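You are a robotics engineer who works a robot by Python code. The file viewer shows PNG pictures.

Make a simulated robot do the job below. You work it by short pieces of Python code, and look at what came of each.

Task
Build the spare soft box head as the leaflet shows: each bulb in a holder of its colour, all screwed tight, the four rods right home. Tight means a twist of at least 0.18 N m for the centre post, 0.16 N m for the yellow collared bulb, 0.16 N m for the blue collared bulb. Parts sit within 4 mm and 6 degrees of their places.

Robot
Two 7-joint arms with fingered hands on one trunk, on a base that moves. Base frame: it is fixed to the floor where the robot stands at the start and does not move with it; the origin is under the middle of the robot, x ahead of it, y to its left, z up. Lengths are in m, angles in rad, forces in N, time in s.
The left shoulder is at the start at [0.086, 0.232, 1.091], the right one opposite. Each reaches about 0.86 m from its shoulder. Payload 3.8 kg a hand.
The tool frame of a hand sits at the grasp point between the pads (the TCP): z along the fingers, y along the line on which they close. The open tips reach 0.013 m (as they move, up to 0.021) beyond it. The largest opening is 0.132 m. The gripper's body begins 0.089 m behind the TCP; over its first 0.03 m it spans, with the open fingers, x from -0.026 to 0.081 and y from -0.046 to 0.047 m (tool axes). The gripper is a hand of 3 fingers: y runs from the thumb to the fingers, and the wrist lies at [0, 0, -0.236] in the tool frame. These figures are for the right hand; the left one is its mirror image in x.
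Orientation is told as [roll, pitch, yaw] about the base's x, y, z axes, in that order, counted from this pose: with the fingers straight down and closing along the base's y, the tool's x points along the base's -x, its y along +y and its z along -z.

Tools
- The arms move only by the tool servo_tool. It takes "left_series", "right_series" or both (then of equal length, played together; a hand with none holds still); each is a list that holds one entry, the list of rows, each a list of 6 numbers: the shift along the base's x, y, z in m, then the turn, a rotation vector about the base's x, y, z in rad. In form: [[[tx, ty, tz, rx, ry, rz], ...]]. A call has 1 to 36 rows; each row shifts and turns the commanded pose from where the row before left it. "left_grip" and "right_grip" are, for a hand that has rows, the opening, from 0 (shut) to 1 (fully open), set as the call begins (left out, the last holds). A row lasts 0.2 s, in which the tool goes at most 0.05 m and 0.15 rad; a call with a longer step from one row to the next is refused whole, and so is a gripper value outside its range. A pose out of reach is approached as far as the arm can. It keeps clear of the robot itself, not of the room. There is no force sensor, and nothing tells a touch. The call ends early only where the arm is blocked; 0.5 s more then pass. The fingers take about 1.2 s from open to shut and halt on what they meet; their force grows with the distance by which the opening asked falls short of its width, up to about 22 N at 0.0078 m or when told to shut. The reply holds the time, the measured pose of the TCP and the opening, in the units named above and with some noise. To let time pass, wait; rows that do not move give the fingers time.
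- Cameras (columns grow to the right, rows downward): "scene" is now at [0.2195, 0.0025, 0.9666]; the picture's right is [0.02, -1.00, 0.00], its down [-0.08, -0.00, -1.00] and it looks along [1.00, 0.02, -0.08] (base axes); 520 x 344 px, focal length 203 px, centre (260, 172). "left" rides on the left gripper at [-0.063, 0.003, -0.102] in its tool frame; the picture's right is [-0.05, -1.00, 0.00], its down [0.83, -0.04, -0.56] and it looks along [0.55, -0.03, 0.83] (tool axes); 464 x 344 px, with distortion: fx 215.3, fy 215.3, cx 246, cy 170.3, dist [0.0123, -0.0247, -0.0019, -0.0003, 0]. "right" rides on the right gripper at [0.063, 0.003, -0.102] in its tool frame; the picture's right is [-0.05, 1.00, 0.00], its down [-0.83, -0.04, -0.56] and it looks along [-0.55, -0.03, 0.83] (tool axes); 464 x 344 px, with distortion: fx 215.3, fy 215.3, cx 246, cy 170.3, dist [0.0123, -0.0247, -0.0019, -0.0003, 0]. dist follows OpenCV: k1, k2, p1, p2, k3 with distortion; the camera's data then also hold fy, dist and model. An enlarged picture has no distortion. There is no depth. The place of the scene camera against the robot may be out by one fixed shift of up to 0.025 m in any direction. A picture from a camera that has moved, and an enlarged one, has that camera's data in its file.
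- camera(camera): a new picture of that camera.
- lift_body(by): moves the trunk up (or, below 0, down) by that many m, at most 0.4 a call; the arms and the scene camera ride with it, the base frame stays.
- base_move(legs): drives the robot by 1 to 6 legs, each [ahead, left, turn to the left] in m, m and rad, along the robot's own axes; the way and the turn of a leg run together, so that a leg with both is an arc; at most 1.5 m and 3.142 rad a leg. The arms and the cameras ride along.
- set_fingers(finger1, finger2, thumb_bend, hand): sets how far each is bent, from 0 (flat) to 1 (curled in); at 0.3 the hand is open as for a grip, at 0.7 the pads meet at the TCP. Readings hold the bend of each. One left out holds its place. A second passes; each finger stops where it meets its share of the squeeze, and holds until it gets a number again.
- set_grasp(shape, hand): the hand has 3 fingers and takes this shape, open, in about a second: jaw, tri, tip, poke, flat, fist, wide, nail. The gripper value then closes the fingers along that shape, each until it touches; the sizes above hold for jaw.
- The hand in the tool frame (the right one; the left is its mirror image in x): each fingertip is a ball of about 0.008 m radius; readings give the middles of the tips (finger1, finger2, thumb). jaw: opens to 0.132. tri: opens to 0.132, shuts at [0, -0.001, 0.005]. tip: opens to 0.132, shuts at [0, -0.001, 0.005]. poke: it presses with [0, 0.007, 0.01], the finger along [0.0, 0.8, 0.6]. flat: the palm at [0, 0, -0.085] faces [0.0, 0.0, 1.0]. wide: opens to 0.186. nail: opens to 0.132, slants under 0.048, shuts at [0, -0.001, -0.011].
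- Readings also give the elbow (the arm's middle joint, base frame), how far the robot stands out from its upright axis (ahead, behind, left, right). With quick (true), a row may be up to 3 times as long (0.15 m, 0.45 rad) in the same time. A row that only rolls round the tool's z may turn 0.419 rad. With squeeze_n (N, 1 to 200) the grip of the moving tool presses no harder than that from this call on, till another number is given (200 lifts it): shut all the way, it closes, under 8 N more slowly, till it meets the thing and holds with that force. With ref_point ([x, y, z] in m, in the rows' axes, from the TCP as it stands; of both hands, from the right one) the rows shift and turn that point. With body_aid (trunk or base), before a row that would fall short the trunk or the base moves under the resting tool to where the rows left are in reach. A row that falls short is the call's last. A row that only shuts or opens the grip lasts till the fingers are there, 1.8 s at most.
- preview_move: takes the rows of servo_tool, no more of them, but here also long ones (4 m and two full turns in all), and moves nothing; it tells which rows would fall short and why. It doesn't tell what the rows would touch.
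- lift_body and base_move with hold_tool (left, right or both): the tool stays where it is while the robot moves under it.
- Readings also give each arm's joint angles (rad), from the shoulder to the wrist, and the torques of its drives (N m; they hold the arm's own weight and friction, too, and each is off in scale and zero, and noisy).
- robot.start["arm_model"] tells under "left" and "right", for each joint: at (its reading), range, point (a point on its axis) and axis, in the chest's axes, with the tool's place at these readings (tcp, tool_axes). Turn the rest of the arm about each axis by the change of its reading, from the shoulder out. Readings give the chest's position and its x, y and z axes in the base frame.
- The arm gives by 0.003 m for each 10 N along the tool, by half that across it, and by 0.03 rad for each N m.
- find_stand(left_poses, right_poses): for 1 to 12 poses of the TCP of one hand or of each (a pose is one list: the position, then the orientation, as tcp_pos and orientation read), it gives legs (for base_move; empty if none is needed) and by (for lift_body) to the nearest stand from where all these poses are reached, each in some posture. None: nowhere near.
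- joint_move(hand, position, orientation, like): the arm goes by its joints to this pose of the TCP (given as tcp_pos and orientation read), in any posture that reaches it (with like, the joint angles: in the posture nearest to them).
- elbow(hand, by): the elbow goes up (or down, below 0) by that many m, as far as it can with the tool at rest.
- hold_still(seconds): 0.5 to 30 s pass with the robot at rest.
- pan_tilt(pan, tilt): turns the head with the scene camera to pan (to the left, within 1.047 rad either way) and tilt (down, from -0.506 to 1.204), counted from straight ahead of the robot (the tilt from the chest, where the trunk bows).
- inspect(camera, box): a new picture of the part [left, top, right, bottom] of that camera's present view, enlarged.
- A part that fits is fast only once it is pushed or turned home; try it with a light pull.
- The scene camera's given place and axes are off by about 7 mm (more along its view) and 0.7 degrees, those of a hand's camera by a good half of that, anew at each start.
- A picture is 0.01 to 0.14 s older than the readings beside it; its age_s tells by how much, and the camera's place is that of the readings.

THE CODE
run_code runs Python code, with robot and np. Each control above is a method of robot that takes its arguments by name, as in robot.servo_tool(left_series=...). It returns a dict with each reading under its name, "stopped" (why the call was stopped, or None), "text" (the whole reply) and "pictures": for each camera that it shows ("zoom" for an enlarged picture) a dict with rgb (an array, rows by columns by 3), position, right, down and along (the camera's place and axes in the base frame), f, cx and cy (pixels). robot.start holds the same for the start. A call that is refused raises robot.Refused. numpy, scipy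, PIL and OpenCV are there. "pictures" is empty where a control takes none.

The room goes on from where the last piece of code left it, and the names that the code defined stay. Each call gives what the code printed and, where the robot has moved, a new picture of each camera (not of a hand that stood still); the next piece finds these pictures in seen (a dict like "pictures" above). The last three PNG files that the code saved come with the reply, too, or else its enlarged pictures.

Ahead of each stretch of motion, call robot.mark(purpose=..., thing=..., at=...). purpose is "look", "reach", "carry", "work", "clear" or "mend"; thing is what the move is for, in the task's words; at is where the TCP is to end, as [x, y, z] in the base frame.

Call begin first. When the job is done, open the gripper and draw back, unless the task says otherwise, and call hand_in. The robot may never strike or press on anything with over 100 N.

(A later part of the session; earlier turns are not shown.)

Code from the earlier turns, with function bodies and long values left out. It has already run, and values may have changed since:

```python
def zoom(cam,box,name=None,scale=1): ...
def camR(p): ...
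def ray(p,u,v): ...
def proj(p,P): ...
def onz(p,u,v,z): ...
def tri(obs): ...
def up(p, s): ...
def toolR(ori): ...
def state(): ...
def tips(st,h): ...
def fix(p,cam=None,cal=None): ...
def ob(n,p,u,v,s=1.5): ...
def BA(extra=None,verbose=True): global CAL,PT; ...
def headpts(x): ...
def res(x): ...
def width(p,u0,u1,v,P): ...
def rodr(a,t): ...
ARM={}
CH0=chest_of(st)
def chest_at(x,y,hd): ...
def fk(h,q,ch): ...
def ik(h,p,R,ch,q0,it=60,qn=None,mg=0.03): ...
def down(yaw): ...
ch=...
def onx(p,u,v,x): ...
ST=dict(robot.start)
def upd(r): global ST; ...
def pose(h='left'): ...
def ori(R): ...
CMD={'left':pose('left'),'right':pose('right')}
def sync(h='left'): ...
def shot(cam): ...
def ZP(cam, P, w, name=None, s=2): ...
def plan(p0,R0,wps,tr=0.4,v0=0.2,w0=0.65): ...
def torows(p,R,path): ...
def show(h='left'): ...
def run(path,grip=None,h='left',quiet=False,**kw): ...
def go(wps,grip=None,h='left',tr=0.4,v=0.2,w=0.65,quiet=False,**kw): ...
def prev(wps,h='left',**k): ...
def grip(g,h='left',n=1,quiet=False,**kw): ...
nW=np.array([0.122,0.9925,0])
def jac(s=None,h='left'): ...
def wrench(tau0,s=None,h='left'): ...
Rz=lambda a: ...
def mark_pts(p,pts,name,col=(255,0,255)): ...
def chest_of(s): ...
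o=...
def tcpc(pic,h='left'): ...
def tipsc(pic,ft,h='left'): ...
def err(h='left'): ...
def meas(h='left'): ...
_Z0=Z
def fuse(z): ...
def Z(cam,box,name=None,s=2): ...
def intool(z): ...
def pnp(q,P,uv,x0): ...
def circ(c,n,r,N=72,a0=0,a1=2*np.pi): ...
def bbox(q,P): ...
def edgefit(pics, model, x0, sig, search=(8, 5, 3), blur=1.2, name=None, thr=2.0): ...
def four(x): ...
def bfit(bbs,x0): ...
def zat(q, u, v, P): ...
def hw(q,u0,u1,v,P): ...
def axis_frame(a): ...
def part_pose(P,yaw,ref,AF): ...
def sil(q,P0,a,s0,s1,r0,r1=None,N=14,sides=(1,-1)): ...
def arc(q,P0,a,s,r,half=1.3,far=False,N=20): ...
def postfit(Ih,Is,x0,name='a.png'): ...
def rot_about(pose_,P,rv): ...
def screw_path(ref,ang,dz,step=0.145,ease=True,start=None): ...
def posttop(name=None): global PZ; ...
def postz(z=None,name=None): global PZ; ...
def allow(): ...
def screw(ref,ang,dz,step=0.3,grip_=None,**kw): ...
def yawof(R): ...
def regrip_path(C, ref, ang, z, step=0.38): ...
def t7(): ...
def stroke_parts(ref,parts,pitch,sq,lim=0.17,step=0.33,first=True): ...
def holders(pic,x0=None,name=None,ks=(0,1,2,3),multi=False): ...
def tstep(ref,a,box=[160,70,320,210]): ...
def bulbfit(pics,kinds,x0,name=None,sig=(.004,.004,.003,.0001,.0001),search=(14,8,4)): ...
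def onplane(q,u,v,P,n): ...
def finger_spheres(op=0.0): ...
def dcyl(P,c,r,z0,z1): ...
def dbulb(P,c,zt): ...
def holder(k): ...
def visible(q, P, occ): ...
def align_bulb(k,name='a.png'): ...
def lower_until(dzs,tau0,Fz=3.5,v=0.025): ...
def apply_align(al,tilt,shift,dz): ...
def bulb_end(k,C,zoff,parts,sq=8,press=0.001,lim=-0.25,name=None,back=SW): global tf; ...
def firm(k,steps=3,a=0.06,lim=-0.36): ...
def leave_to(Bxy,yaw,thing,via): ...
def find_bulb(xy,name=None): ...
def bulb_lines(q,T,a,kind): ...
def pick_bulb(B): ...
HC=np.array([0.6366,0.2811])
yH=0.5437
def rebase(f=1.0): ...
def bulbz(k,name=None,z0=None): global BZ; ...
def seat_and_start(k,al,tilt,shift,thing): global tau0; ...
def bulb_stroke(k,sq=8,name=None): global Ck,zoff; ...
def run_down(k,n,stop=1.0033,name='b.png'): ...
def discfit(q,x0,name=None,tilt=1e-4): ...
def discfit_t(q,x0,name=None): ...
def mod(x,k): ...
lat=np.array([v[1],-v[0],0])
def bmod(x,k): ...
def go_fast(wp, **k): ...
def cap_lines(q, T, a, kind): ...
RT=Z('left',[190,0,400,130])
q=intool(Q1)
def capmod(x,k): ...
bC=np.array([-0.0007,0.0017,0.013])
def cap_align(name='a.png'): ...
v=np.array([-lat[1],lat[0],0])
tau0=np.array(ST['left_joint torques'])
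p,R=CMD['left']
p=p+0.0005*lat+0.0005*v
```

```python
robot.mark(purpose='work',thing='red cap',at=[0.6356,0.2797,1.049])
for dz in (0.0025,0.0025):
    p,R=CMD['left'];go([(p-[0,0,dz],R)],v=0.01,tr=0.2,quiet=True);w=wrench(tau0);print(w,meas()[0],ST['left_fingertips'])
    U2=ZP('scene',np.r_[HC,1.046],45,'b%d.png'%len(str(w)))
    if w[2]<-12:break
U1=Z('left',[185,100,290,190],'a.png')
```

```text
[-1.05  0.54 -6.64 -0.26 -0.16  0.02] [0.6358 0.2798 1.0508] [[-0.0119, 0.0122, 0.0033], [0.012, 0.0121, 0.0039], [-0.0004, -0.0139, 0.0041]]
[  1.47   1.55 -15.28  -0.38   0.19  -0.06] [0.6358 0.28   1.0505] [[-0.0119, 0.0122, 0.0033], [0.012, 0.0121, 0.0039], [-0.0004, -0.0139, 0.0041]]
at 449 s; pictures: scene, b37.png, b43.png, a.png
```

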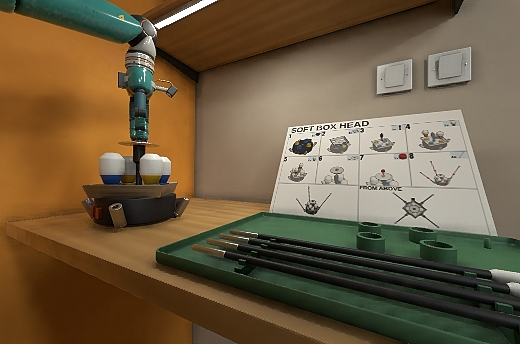

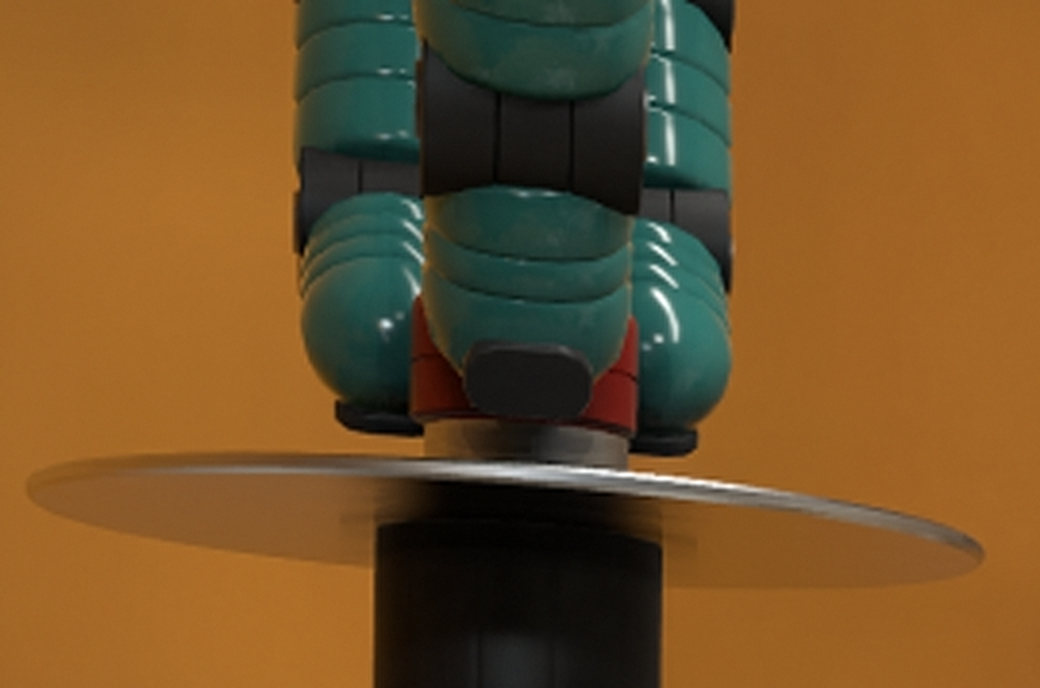

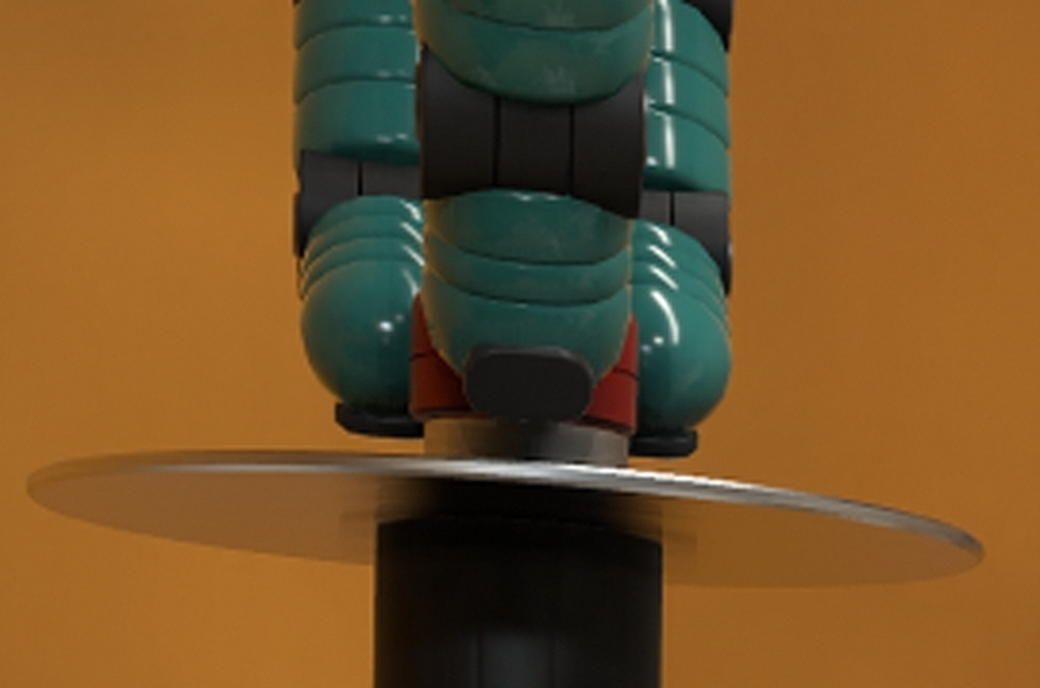

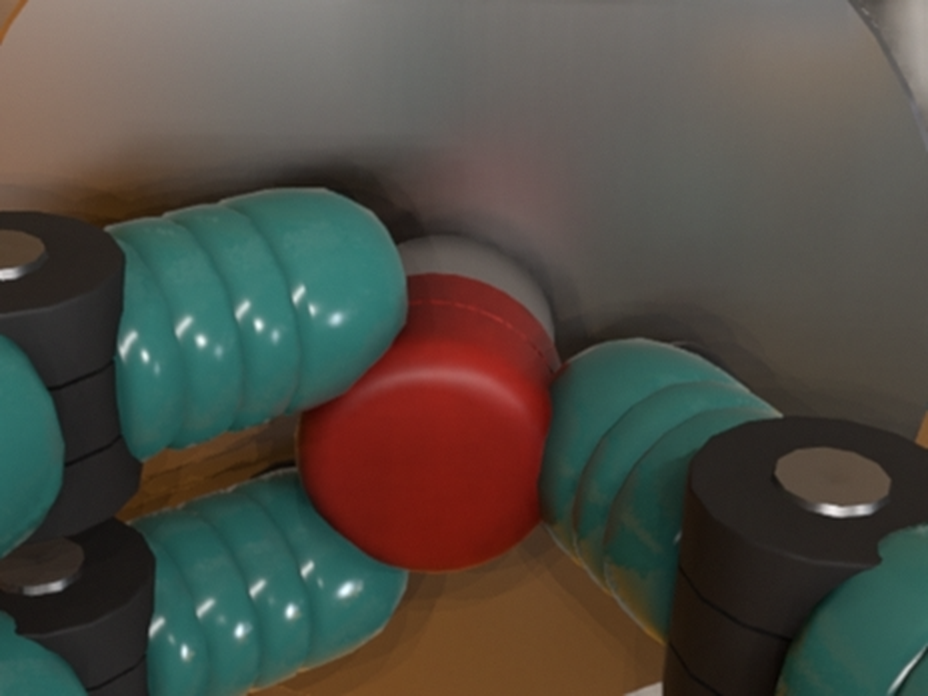

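```python
print(CMD['left'][0], ori(CMD['left'][1]))
print({k:v for k,v in ST.items() if k not in('text','pictures')})
print(ARM.keys() if hasattr(ARM,'keys') else ARM)
print(robot.start['arm_model']['left'])
```

```text
[0.6355 0.2801 1.0467] [ 0.018  -0.005  -0.6633]
{'stopped': None, 'time_s': 449.3, 'left_tcp_pos': [0.6346, 0.2791, 1.0501], 'left_orientation': [0.019, -0.01, -0.653], 'left_gripper_width': 0.0119, 'left_shape': 'jaw', 'left_bend': [0.68, 0.68, 0.67], 'left_fingertips': [[-0.0119, 0.0122, 0.0033], [0.012, 0.0121, 0.0039], [-0.0004, -0.0139, 0.0041]], 'left_joint angles': [1.623, 2.285, -1.079, 1.48, -1.178, 1.773, -2.056], 'left_joint torques': [-1.42, 4.86, 3.26, -1.48, -0.03, -0.23, -0.12], 'left_elbow': [0.341, 0.3004, 1.2128], 'right_tcp_pos': [0.3469, -0.4213, 1.1844], 'right_orientation': [0.002, 0.001, -0.449], 'right_gripper_width': 0.1318, 'right_shape': 'jaw', 'right_bend': [0.3, 0.3, 0.3], 'right_fingertips': [[0.0121, 0.0742, 0.005], [-0.0115, 0.0741, 0.0048], [-0.0001, -0.075, 0.0045]], 'right_joint angles': [2.604, 1.136, -1.126, 1.778, 2.334, -1.991, -0.106], 'right_joint torques': [10.63, 1.19, 5.16, -2.81, -0.02, 0.08, -0.03], 'right_elbow': [0.1902, -0.6327, 1.2802], "left joints allow a turn about the tool's z of": [0.873, -5.236], 'trunk travel left (down, up)': [-0.375, 0.107], 'robot x, y, heading': [0.0829, -0.1568, -0.446], 'stands out': [0.396, 0.28, 0.691, 0.452], 'chest position': [0.1197, -0.1763, 1.0746], 'chest axes': [[0.8055, -0.3859, -0.4498], [0.4323, 0.9017, 0.0006], [0.4054, -0.1949, 0.8931]], 'head pan, tilt': [0.801, -0.002]}
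dict_keys(['left', 'right'])
{'at': [2.48291, 1.15262, -1.24302, 1.52053, -1.06238, 2.00992, -0.50789], 'range': [[-1.15192, 2.96706], [-0.40143, 2.56563], [-2.56563, 2.56563], [0.03491, 2.51327], [-2.86234, 2.86234], [-2.00713, 2.00713], [-3.00197, 3.00197]], 'point': [[0.02, 0.1739, 0.0], [0.0325, 0.2321, 0.0349], [0.0714, 0.2868, 0.1045], [0.1677, 0.3902, 0.283], [0.1986, 0.3329, 0.3585], [0.2394, 0.1729, 0.4755], [0.2642, 0.1728, 0.4264]], 'axis': [[0.0, -0.9553, -0.2955], [-0.7907, -0.1809, 0.5848], [-0.4028, -0.5656, -0.7196], [0.897, -0.0877, -0.4332], [-0.2019, 0.7906, -0.5782], [0.7801, 0.4867, 0.3931], [-0.4502, 0.0003, 0.8929]], 'slides': [False, False, False, False, False, False, False], 'tcp': [0.3458, 0.1728, 0.2644], 'tool_axes': [[-0.8929, -0.0004, -0.4502], [-0.0003, 1.0, -0.0004], [0.4502, -0.0003, -0.8929]]}
at 449 s; pictures: none, as the robot has not moved
```

```python
p=shot('scene')
from PIL import Image
Image.fromarray(p['rgb']).resize((1560,1032),Image.LANCZOS).save('scene.png')
print(p['position'],p['along'])
import types
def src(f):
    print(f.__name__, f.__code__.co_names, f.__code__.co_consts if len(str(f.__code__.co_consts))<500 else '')
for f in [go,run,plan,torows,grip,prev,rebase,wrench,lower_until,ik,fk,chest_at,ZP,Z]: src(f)
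print(list(PT.keys()))
```

```text
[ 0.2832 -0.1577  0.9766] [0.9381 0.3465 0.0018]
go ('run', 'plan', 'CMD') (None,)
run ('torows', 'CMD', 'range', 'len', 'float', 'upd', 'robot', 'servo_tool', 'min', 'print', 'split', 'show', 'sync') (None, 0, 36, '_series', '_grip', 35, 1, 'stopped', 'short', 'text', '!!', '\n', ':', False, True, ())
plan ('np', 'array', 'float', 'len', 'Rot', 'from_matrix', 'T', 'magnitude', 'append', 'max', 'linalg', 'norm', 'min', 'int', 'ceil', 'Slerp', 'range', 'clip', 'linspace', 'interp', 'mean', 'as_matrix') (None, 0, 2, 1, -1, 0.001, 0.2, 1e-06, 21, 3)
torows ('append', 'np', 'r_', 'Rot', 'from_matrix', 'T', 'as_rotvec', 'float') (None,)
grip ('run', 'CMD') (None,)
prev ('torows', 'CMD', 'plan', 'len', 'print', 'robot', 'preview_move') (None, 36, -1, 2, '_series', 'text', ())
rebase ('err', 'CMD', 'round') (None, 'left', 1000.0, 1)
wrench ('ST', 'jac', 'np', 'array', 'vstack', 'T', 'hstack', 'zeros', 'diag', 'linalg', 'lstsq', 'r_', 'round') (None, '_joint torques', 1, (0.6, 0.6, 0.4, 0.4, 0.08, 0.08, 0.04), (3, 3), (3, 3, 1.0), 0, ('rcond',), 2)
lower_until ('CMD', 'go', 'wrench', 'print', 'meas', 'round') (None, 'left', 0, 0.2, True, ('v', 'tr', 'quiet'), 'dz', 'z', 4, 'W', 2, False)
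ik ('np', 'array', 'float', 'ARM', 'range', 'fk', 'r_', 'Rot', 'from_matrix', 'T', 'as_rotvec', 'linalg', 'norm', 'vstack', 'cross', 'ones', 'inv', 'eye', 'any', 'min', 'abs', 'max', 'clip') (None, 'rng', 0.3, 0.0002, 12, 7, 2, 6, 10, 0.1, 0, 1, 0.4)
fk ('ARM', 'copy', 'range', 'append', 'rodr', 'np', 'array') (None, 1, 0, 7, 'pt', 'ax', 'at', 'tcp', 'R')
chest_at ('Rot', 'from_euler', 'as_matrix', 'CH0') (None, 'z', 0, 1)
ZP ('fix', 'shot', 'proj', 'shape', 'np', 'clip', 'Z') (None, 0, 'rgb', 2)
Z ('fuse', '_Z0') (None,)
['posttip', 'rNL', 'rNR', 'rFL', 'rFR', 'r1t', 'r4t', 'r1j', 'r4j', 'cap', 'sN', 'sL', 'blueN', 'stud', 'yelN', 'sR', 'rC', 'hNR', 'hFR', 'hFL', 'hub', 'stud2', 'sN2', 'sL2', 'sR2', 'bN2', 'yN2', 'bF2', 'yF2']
at 449 s; pictures: scene.png
```

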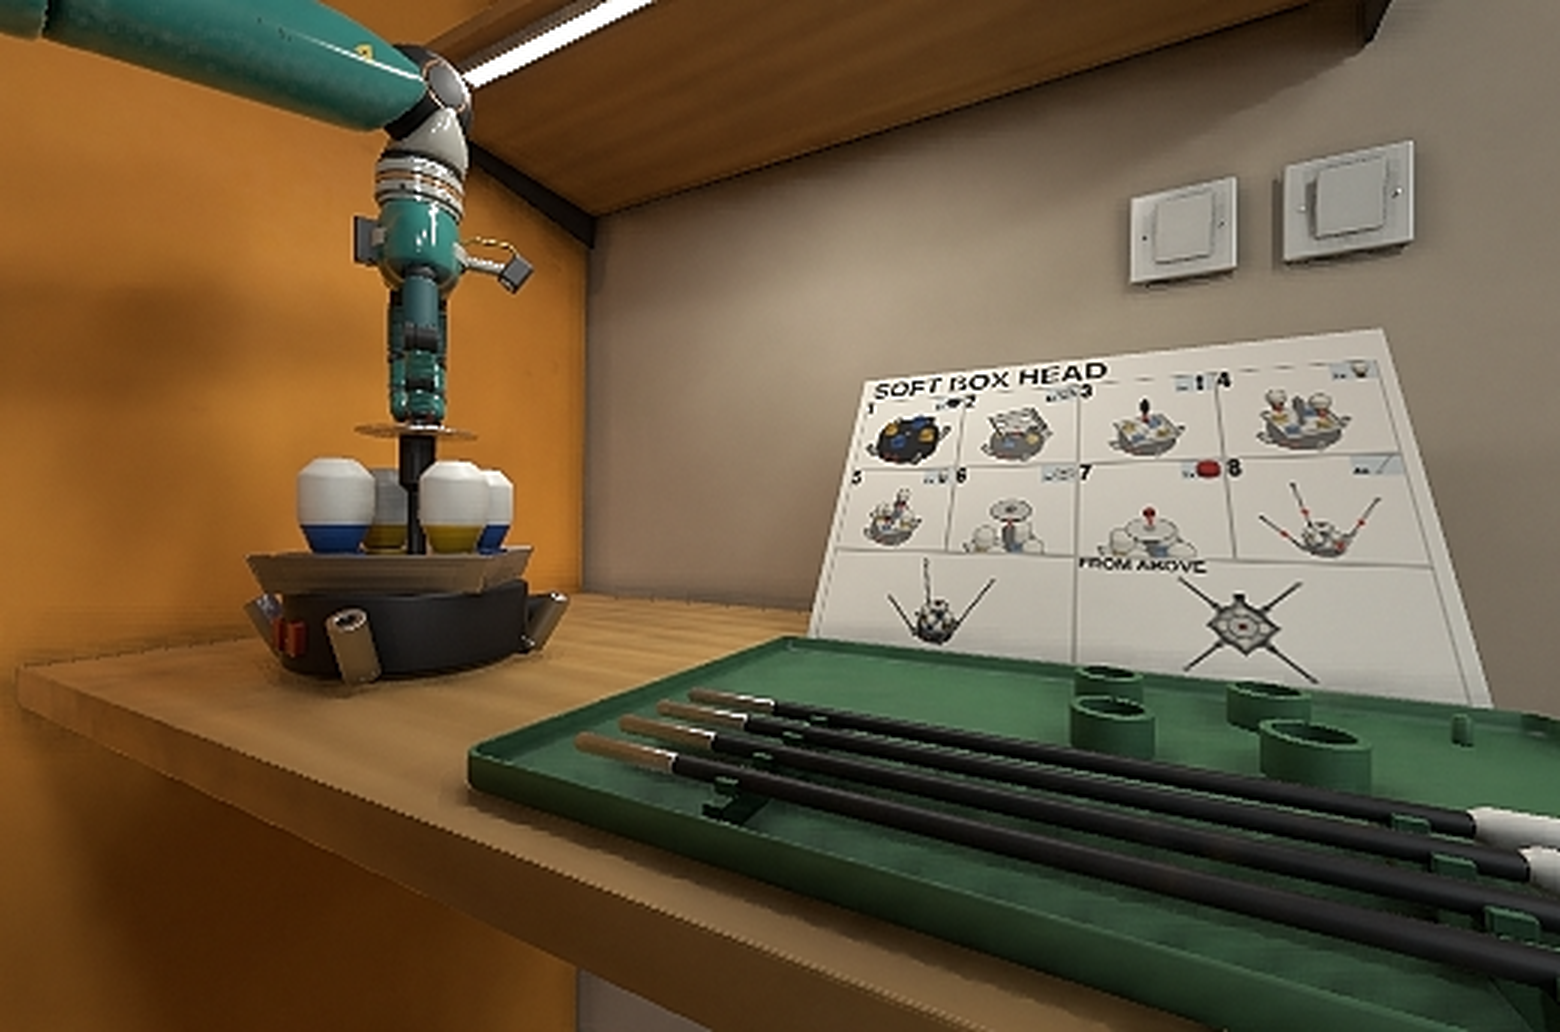

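```python
a=Z('scene',[400,145,480,200],'l8.png',s=2)
b=Z('scene',[70,130,200,235],'head.png',s=2)
c=Z('scene',[180,215,330,300],'tips.png',s=2)
```

```text
at 449 s; pictures: l8.png, head.png, tips.png
```

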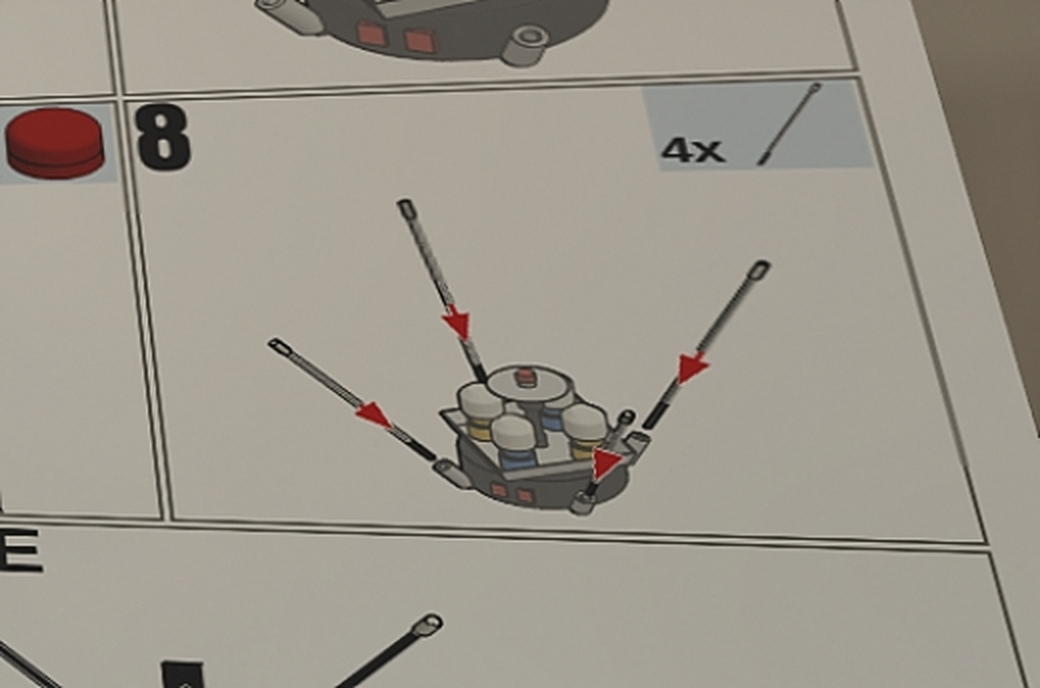

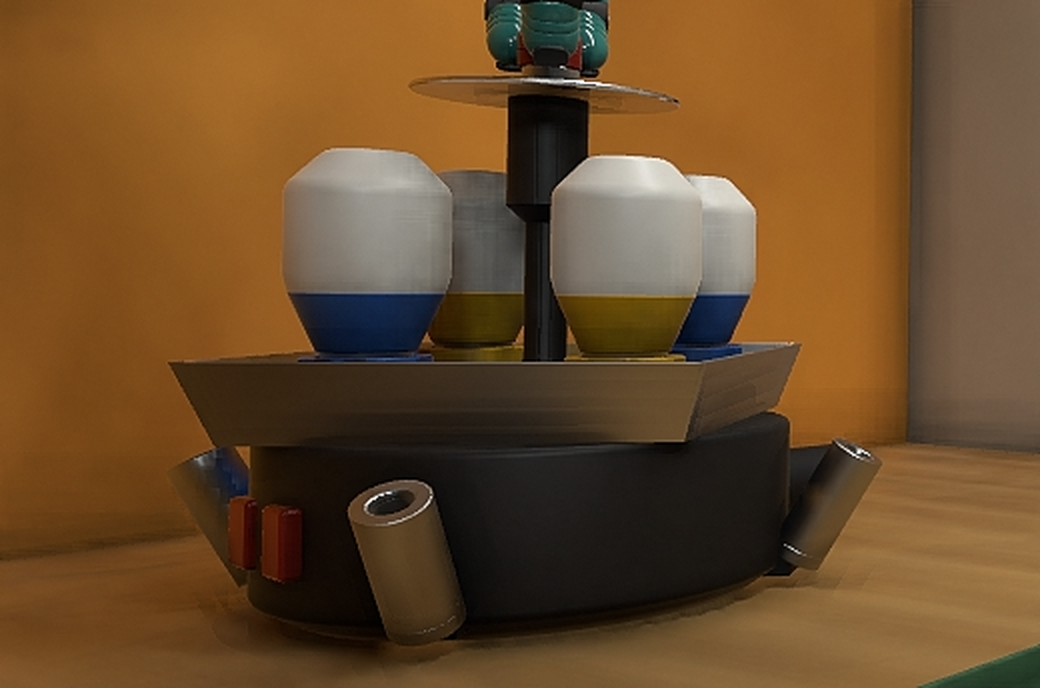

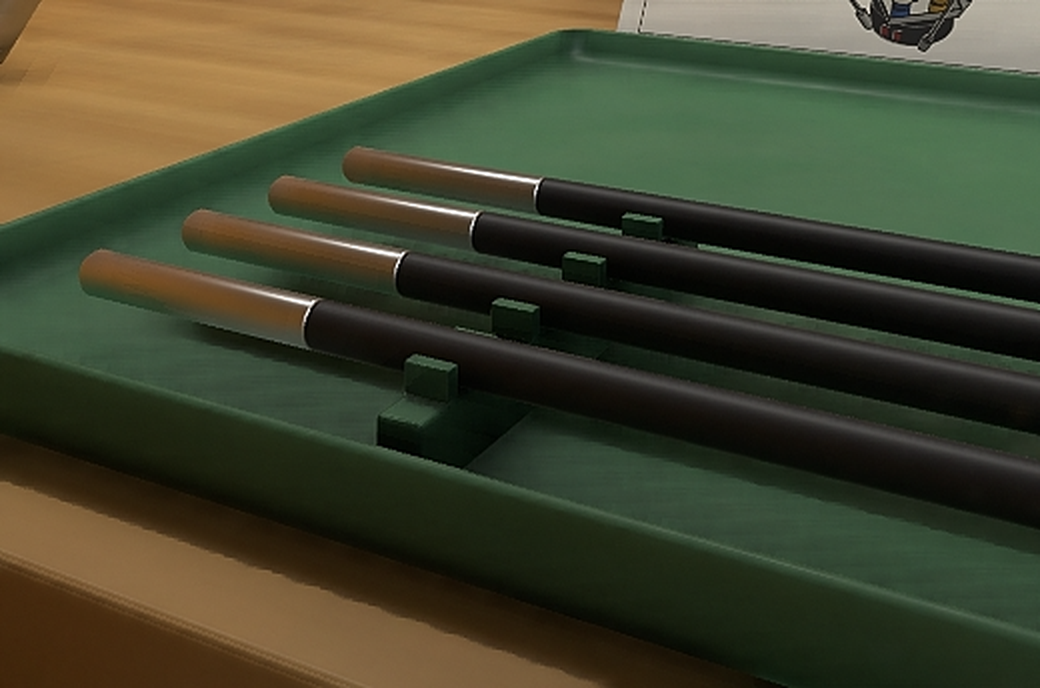

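```python
p=shot('left')
Image.fromarray(p['rgb']).resize((1392,1032),Image.LANCZOS).save('left.png')
Image.fromarray(RT['rgb']).resize((RT['rgb'].shape[1]*2,RT['rgb'].shape[0]*2),Image.LANCZOS).save('RT.png')
a=Z('scene',[105,80,175,155],'fing.png',s=2)
import os
print(sorted(os.listdir('.'))[:300])
```

```text
['.link', '.mark', '.new', '.shown', 'RT.png', 'a.png', 'b.png', 'b37.png', 'b43.png', 'c.png', 'fing.png', 'head.png', 'l8.png', 'left.png', 'now.json', 'pics', 'printed.txt', 'scene.png', 'tips.png']
at 449 s; pictures: left.png, RT.png, fing.png
```

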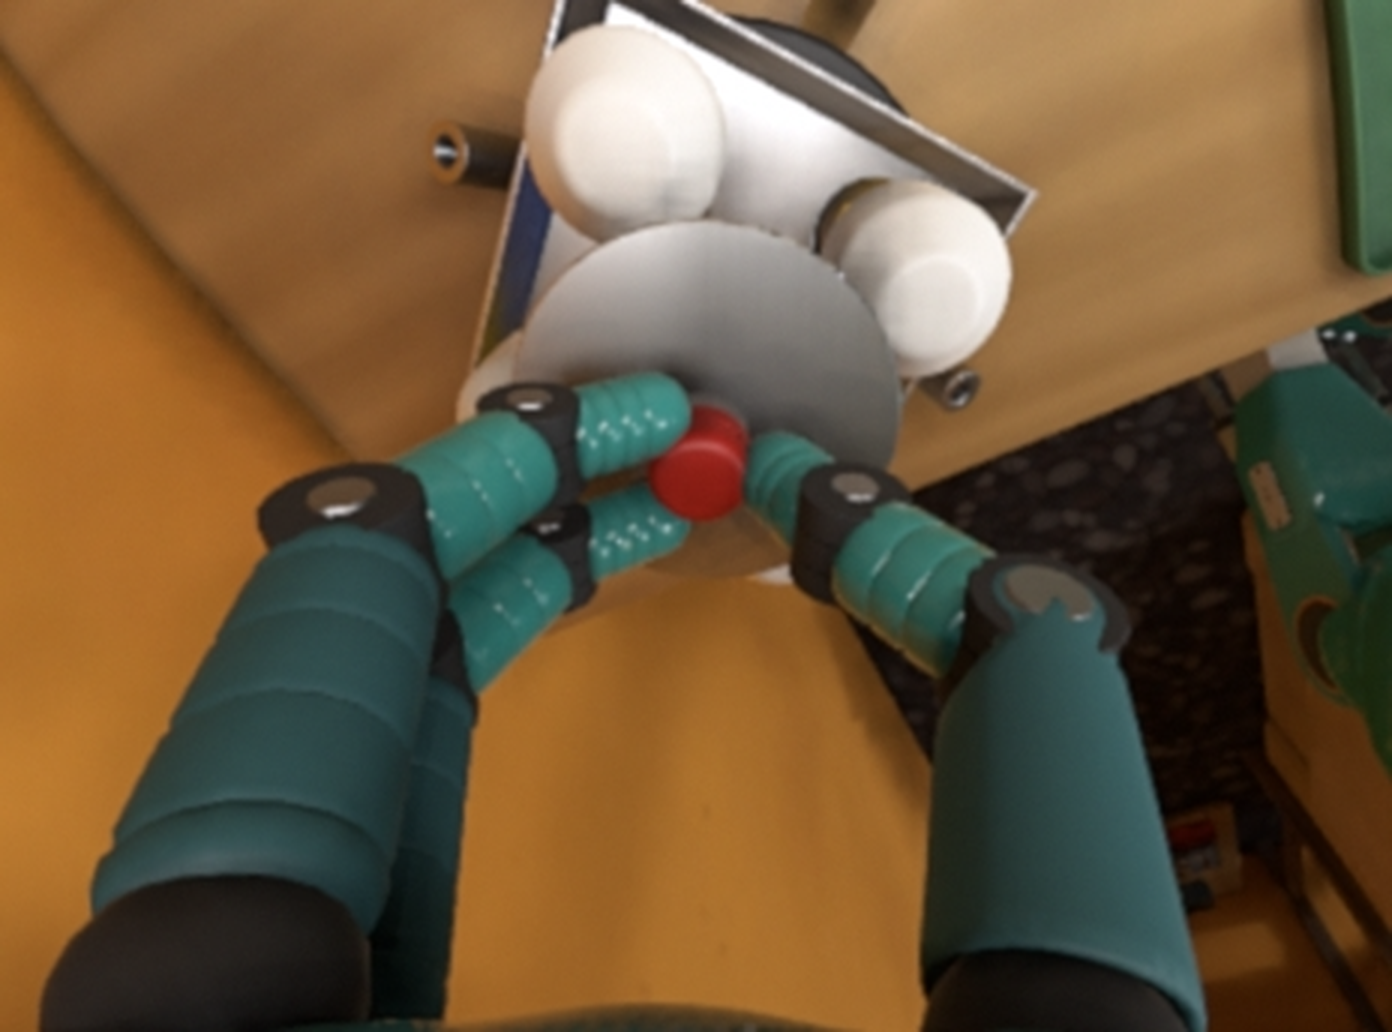

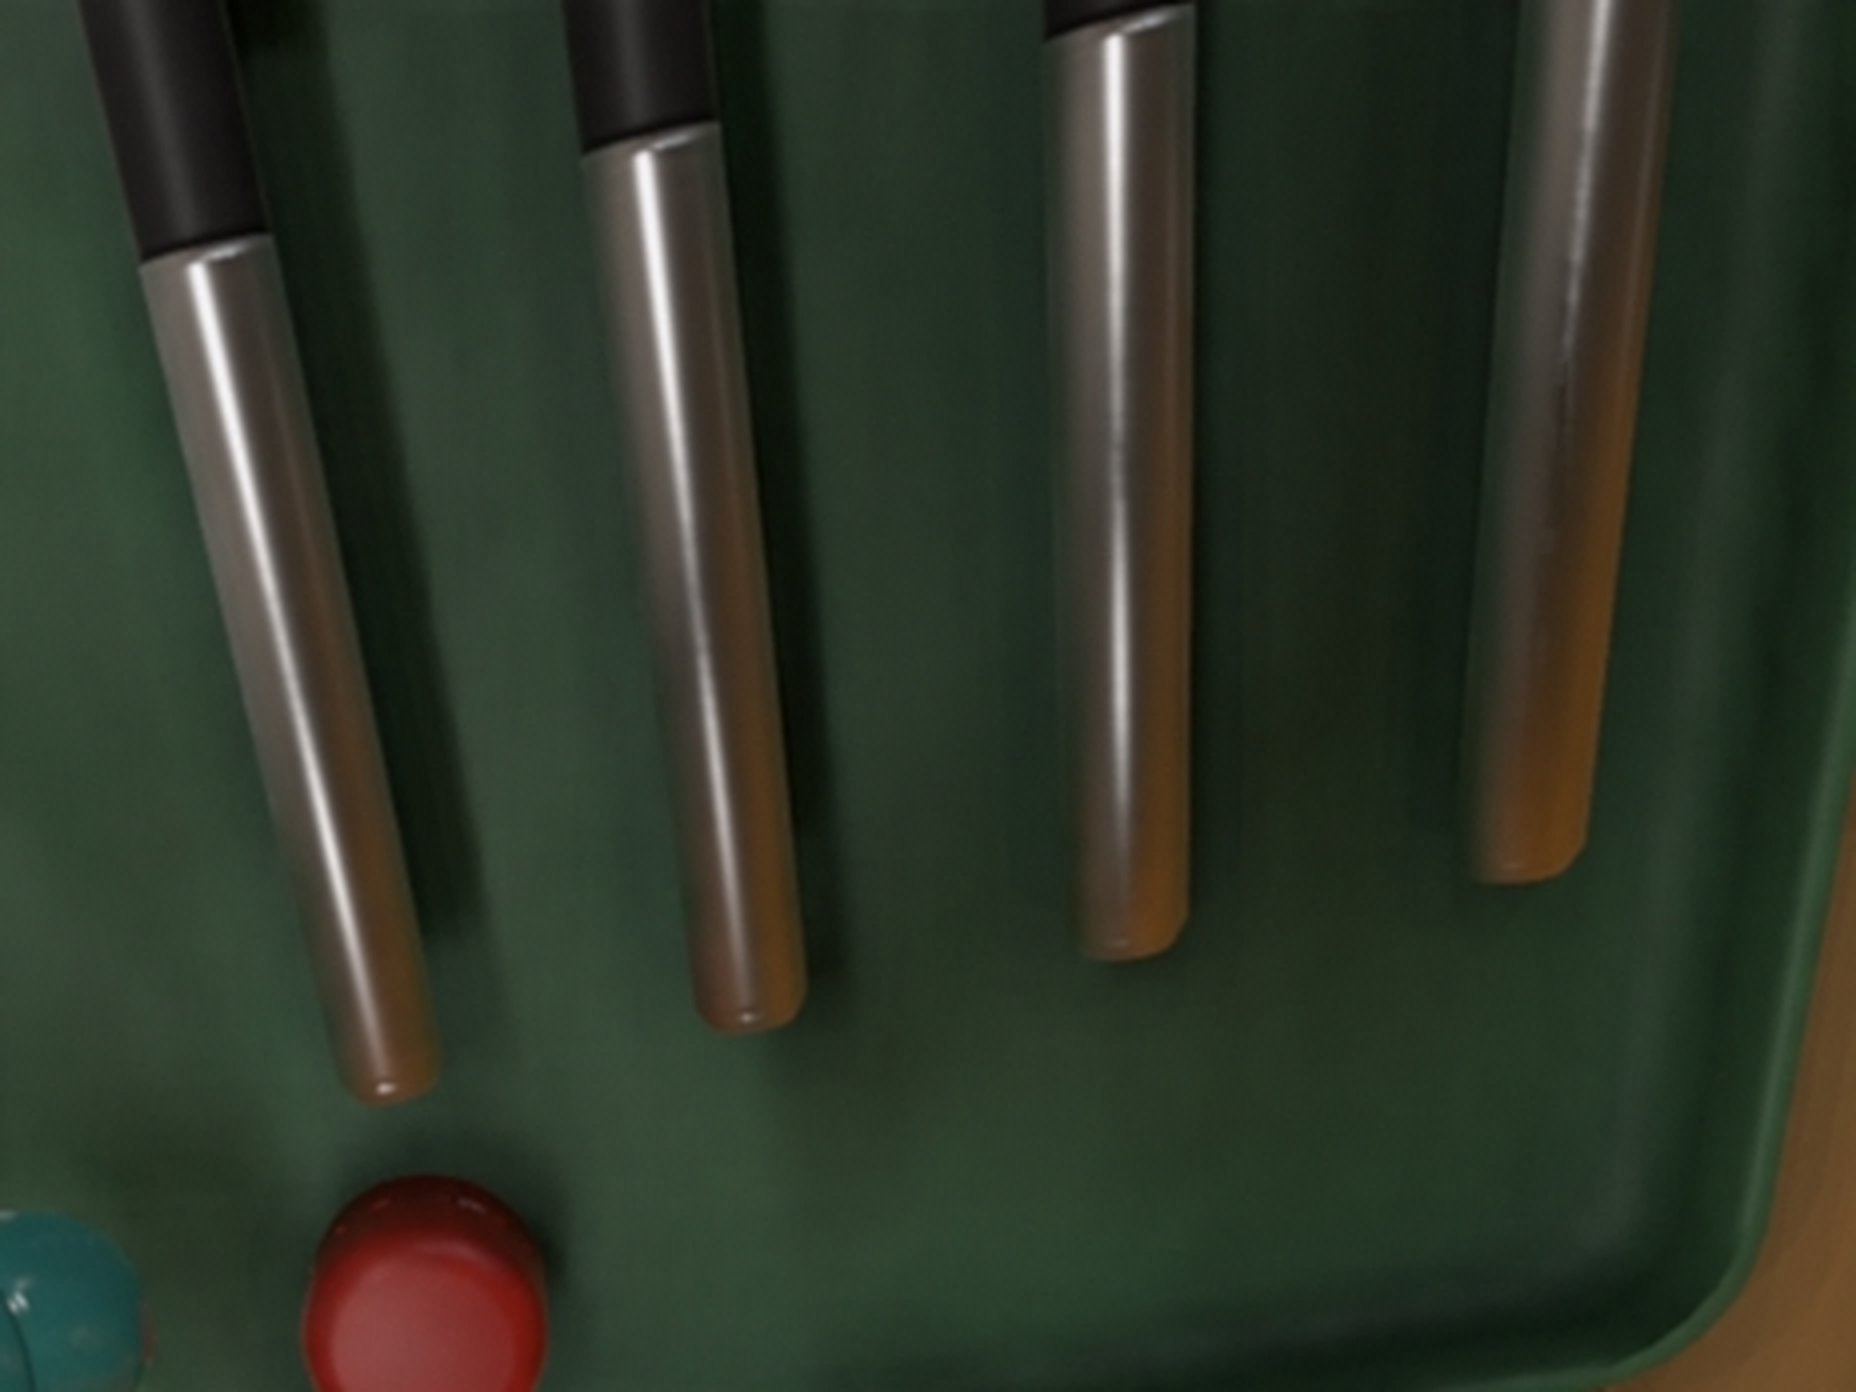

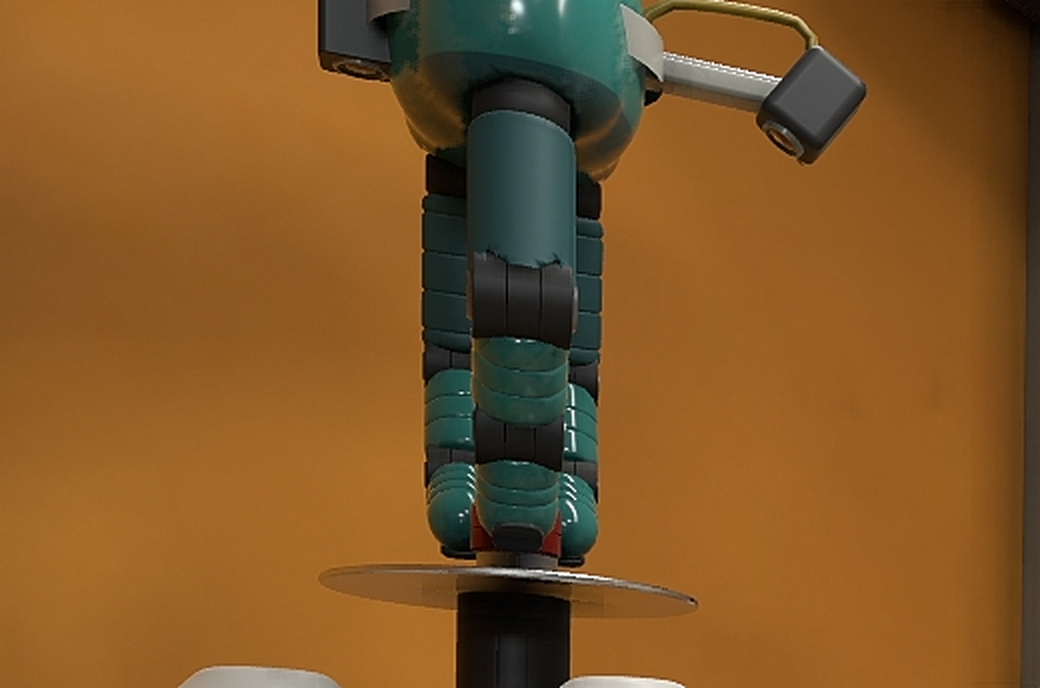

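```python
pl=intool(shot('left'))
for nm,(u,v_),xx in [('thumb j3',(857/3,487/3),-0.009),('thumb j2',(1050/3,592/3),-0.010),('f j3',(533/3,400/3),-0.021),('f j2',(340/3,497/3),-0.022)]:
    print(nm,np.round(onplane(pl,u,v_,np.array([xx,0,0]),np.array([1.,0,0])),4))
ch=chest_of(ST); q=np.array(ST['left_joint angles'])
o=fk('left',q,ch); print(type(o),len(o)); 
for x in o: print(np.round(np.array(x,dtype=object if False else float),3) if not isinstance(x,list) else [np.round(np.array(y),3) for y in x])
r_=ik('left',CMD['left'][0],CMD['left'][1],ch,q); print(r_)
print(ch, CH0)
print(HC,yH,nW)
```

```text
Traceback (most recent call last):
  File "code115", line 1, in <module>
    pl=intool(shot('left'))
  File "code31", line 4, in intool
    q=fix(z);p,R=z['tcp'],z['tR'];q=dict(q)
                 ~^^^^^^^
KeyError: 'tcp'
at 449 s; pictures: none, as the robot has not moved
```

```python
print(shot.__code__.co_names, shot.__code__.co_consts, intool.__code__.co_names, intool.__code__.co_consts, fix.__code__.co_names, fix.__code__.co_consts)
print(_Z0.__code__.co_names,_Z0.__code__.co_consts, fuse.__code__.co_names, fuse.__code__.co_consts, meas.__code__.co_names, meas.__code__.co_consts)
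p=shot('left'); print(p.keys())
z=Z('left',[0,0,464,344]); print(z.keys())
pl=intool(z)
for nm,(u,v_),xx in [('thumb j3',(857/3,487/3),-0.009),('thumb j2',(1050/3,592/3),-0.010),('f j3',(533/3,400/3),-0.021),('f j2',(340/3,497/3),-0.022)]:
    print(nm,np.round(onplane(pl,u*pl['rgb'].shape[1]/464,v_*pl['rgb'].shape[1]/464,np.array([xx,0,0]),np.array([1.,0,0])),4))
ch=chest_of(ST); q=np.array(ST['left_joint angles'])
o=fk('left',q,ch); print(type(o),len(o)); 
for x in o: print(x)
r_=ik('left',CMD['left'][0],CMD['left'][1],ch,q); print(r_)
print(ch, CH0)
print(HC,yH,nW)
```

```text
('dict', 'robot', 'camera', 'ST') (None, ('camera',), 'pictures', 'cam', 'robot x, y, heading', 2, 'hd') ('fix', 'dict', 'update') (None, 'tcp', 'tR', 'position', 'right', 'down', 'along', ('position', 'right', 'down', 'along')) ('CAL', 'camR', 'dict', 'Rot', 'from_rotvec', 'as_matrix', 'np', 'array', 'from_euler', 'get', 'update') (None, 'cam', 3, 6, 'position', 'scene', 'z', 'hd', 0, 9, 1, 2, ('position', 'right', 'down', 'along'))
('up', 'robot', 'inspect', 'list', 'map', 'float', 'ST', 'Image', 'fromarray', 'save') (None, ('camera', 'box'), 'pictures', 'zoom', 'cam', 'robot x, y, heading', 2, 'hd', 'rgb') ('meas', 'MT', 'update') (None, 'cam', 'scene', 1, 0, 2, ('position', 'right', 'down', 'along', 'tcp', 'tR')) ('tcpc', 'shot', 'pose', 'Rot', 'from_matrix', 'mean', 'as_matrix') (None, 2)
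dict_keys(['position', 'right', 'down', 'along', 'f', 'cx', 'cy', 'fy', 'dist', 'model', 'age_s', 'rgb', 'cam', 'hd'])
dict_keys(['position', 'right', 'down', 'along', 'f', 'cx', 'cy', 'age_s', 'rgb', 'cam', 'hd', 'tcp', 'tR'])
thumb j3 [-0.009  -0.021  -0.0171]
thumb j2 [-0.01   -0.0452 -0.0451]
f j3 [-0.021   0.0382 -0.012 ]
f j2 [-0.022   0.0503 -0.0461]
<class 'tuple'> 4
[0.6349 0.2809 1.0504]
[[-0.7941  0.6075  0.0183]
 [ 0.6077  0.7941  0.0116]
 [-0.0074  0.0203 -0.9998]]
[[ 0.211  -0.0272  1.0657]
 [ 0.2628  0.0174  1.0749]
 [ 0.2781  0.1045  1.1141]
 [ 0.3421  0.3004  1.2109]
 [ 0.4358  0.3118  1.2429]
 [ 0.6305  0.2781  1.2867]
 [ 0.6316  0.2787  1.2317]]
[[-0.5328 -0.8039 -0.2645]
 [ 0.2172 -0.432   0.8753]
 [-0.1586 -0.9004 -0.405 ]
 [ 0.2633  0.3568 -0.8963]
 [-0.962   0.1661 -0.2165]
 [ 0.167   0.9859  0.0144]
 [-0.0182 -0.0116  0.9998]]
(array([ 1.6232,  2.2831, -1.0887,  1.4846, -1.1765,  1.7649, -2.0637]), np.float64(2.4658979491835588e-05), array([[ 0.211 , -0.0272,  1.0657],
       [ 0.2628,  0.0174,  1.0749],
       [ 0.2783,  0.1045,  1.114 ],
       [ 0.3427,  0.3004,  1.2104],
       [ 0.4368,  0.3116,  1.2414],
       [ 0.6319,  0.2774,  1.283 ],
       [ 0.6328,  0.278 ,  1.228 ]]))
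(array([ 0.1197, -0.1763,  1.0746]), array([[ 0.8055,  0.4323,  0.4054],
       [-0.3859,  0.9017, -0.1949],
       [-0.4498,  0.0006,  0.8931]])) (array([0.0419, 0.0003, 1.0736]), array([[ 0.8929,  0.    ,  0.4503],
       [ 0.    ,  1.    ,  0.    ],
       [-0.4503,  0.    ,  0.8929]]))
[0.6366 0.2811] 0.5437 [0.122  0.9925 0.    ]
at 449 s; pictures: 992_zoom.png
```

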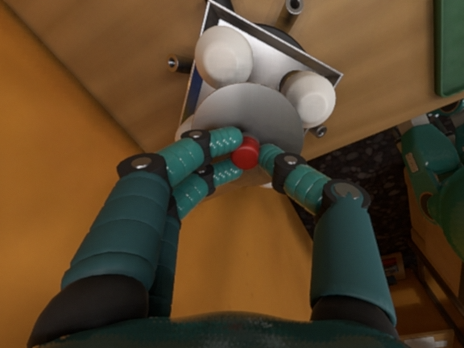

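```python
pl=intool(fuse(shot('left')))
for nm,(u,v_),xx in [('thumb j3',(857/3,487/3),-0.009),('thumb j2',(1050/3,592/3),-0.010),('f j3',(533/3,400/3),-0.021),('f j2',(340/3,497/3),-0.022)]:
    print(nm,np.round(onplane(pl,u,v_,np.array([xx,0,0]),np.array([1.,0,0])),4))
from scipy.spatial.transform import Rotation as Rot
TILT=np.radians(28); SR=0.108; SZ=0.898; RL=0.324
def sock(k,hc=None,y=None,sr=None,sz=None,tl=None):
    hc=HC if hc is None else hc; y=yH if y is None else y; sr=SR if sr is None else sr; sz=SZ if sz is None else sz; tl=TILT if tl is None else tl
    az=y+k*np.pi/2; r=np.array([np.cos(az),np.sin(az),0]); zz=np.array([0,0,1.])
    a=np.sin(tl)*r+np.cos(tl)*zz; n=np.cos(tl)*r-np.sin(tl)*zz; t=np.cross(zz,r)
    return np.r_[hc,0]+sr*r+sz*zz,a,n,t
def insR(k,phi):
    m,a,n,t=sock(k); z=np.cos(phi)*n+np.sin(phi)*t; x=-a; return np.c_[x,np.cross(z,x),z]
def inspose(k,phi,L,d):   # d: tip height over mouth along axis
    m,a,n,t=sock(k); R=insR(k,phi); return m+a*(d+L)-R[:,2]*0.004,R
def seg(a,b,n): return np.linspace(np.array(a,float),np.array(b,float),n)
def handsph(op=0.012):
    S=[]
    for x,s in [(0.012,1),(-0.012,1),(0,-1)]:
        pts=[[x,s*(0.008+op),0.004],[x,s*(0.027+op*.8),-0.015],[x,s*(0.045+op*.5),-0.046],[x,s*0.035,-0.095]]
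        for i in range(3):
            for p in seg(pts[i],pts[i+1],4): S.append([*p,0.009+0.0015*i])
    for p in seg([0,0,-0.115],[0,0,-0.236],7): S.append([*p,0.042])
    for p in seg([0.04,0,-0.115],[0.04,0,-0.15],3): S.append([*p,0.02])
    S.append([-0.068,0,-0.11,0.02])
    return np.array(S)
HS=handsph()
def cyl(P,c,r,z0,z1):
    dr=np.linalg.norm(P[:,:2]-c,axis=1)-r; dz=np.maximum(z0-P[:,2],P[:,2]-z1)
    return np.where((dr>0)&(dz>0),np.hypot(dr,dz),np.maximum(dr,dz))
def capd(P,a,b,r):
    d=b-a; t=np.clip((P-a)@d/(d@d),0,1); return np.linalg.norm(P-(a+t[:,None]*d),axis=1)-r
def envd(P,rods=()):
    D={}
    D['cap']=cyl(P,HC,0.009,1.0,1.05); D['disc']=cyl(P,HC,0.042,1.02,1.034)
    for k in range(4):
        az=yH+np.pi/4+k*np.pi/2; D['b%d'%k]=cyl(P,HC+0.055*np.array([np.cos(az),np.sin(az)]),0.0225,0.93,1.0025)
    Q=(P[:,:2]-HC)@np.array([[np.cos(yH),-np.sin(yH)],[np.sin(yH),np.cos(yH)]])
    e=np.c_[np.abs(Q)-0.075,P[:,2]-0.934]; D['refl']=np.linalg.norm(np.maximum(e,0),axis=1)+np.minimum(e.max(1),0)
    D['wall']=-(P-np.array([0.512,0.535,0]))@nW
    nb=np.array([nW[1],-nW[0],0])
    D['back']=-(P-np.array([0.98,0.3,0]))@nb
    e=np.c_[-(P-np.array([0.47,0.05,0]))@nb,P[:,2]-0.853]; D['table']=np.linalg.norm(np.maximum(e,0),axis=1)+np.minimum(e.max(1),0)
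    e=np.c_[-(P-np.array([0.69,0.3,0]))@nb,1.375-P[:,2]]; D['shelf']=np.linalg.norm(np.maximum(e,0),axis=1)+np.minimum(e.max(1),0)
    e=np.c_[-(P-np.array([0.77,0.0,0]))@nb,P[:,2]-1.11,(P-np.array([0.77,0.03,0]))@nW]; D['leaf']=np.linalg.norm(np.maximum(e,0),axis=1)+np.minimum(e.max(1),0)
    for k in rods:
        m,a,n,t=sock(k); D['rod%d'%k]=capd(P,m,m+a*(RL-0.04),0.006)
    return D
def clear(p,R,J=None,rods=(),HS_=None):
    H=HS if HS_ is None else HS_
    P=p+H[:,:3]@R.T; rad=H[:,3]
    if J is not None:
        A=np.vstack([seg(J[3],J[4],4),seg(J[4],J[5],6),seg(J[2],J[3],5)]); P=np.vstack([P,A]); rad=np.r_[rad,np.full(4,0.06),np.linspace(0.055,0.042,6),np.full(5,0.06)]
    D=envd(P,rods); k=min(D,key=lambda k:(D[k]-rad).min()); return round(float((D[k]-rad).min()),3),k
for L in (0.13,0.15,0.17,0.19):
    for k,phis in [(0,(-30,0,20,35,50,65)),(1,(-30,-45,-60,-75,-90)),(3,(30,45,60,75,90)),(2,(90,120,150,180,-150,-120,-90))]:
        print(L,k,[(ph,)+clear(*inspose(k,np.radians(ph),L,-0.042)) for ph in phis])
```

```text
thumb j3 [-0.009  -0.0245 -0.0142]
thumb j2 [-0.01   -0.0459 -0.0406]
f j3 [-0.021   0.0277 -0.0125]
f j2 [-0.022   0.0413 -0.0434]
0.13 0 [(-30, -0.022, 'b0'), (0, -0.041, 'cap'), (20, -0.03, 'b3'), (35, -0.017, 'b3'), (50, -0.004, 'b3'), (65, 0.009, 'b3')]
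0.13 1 [(-30, -0.022, 'b1'), (-45, -0.004, 'b1'), (-60, 0.012, 'b1'), (-75, 0.021, 'b1'), (-90, 0.032, 'b1')]
0.13 3 [(30, -0.022, 'b2'), (45, -0.005, 'b2'), (60, 0.005, 'b2'), (75, 0.016, 'b2'), (90, 0.026, 'b2')]
0.13 2 [(90, 0.026, 'b1'), (120, 0.052, 'b1'), (150, 0.061, 'refl'), (180, 0.037, 'table'), (-150, 0.007, 'table'), (-120, 0.024, 'table'), (-90, 0.032, 'b2')]
0.15 0 [(-30, -0.016, 'b0'), (0, -0.025, 'cap'), (20, -0.012, 'b3'), (35, -0.009, 'b3'), (50, 0.014, 'b3'), (65, 0.021, 'b3')]
0.15 1 [(-30, -0.016, 'b1'), (-45, 0.01, 'b1'), (-60, 0.029, 'b1'), (-75, 0.035, 'b1'), (-90, 0.043, 'b1')]
0.15 3 [(30, -0.016, 'b2'), (45, 0.01, 'b2'), (60, 0.019, 'b2'), (75, 0.026, 'b2'), (90, 0.036, 'b2')]
0.15 2 [(90, 0.036, 'b1'), (120, 0.062, 'b1'), (150, 0.076, 'b1'), (180, 0.054, 'table'), (-150, 0.026, 'table'), (-120, 0.042, 'table'), (-90, 0.043, 'b2')]
0.17 0 [(-30, 0.002, 'b0'), (0, -0.018, 'disc'), (20, -0.003, 'disc'), (35, 0.005, 'b3'), (50, 0.026, 'b3'), (65, 0.038, 'b3')]
0.17 1 [(-30, 0.002, 'b1'), (-45, 0.018, 'b1'), (-60, 0.044, 'b1'), (-75, 0.052, 'b1'), (-90, 0.058, 'b1')]
0.17 3 [(30, 0.002, 'b2'), (45, 0.018, 'b2'), (60, 0.037, 'b2'), (75, 0.042, 'b2'), (90, 0.049, 'b2')]
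0.17 2 [(90, 0.049, 'b1'), (120, 0.071, 'b1'), (150, 0.085, 'b1'), (180, 0.072, 'table'), (-150, 0.045, 'table'), (-120, 0.06, 'table'), (-90, 0.058, 'b2')]
0.19 0 [(-30, 0.021, 'b0'), (0, -0.001, 'disc'), (20, 0.01, 'disc'), (35, 0.023, 'b3'), (50, 0.038, 'b3'), (65, 0.057, 'b3')]
0.19 1 [(-30, 0.021, 'b1'), (-45, 0.032, 'b1'), (-60, 0.053, 'b1'), (-75, 0.071, 'b1'), (-90, 0.069, 'wall')]
0.19 3 [(30, 0.021, 'b2'), (45, 0.032, 'b2'), (60, 0.053, 'b2'), (75, 0.059, 'b2'), (90, 0.062, 'leaf')]
0.19 2 [(90, 0.065, 'b1'), (120, 0.084, 'b1'), (150, 0.096, 'b1'), (180, 0.09, 'table'), (-150, 0.064, 'table'), (-120, 0.077, 'table'), (-90, 0.075, 'b2')]
at 449 s; pictures: none, as the robot has not moved
```

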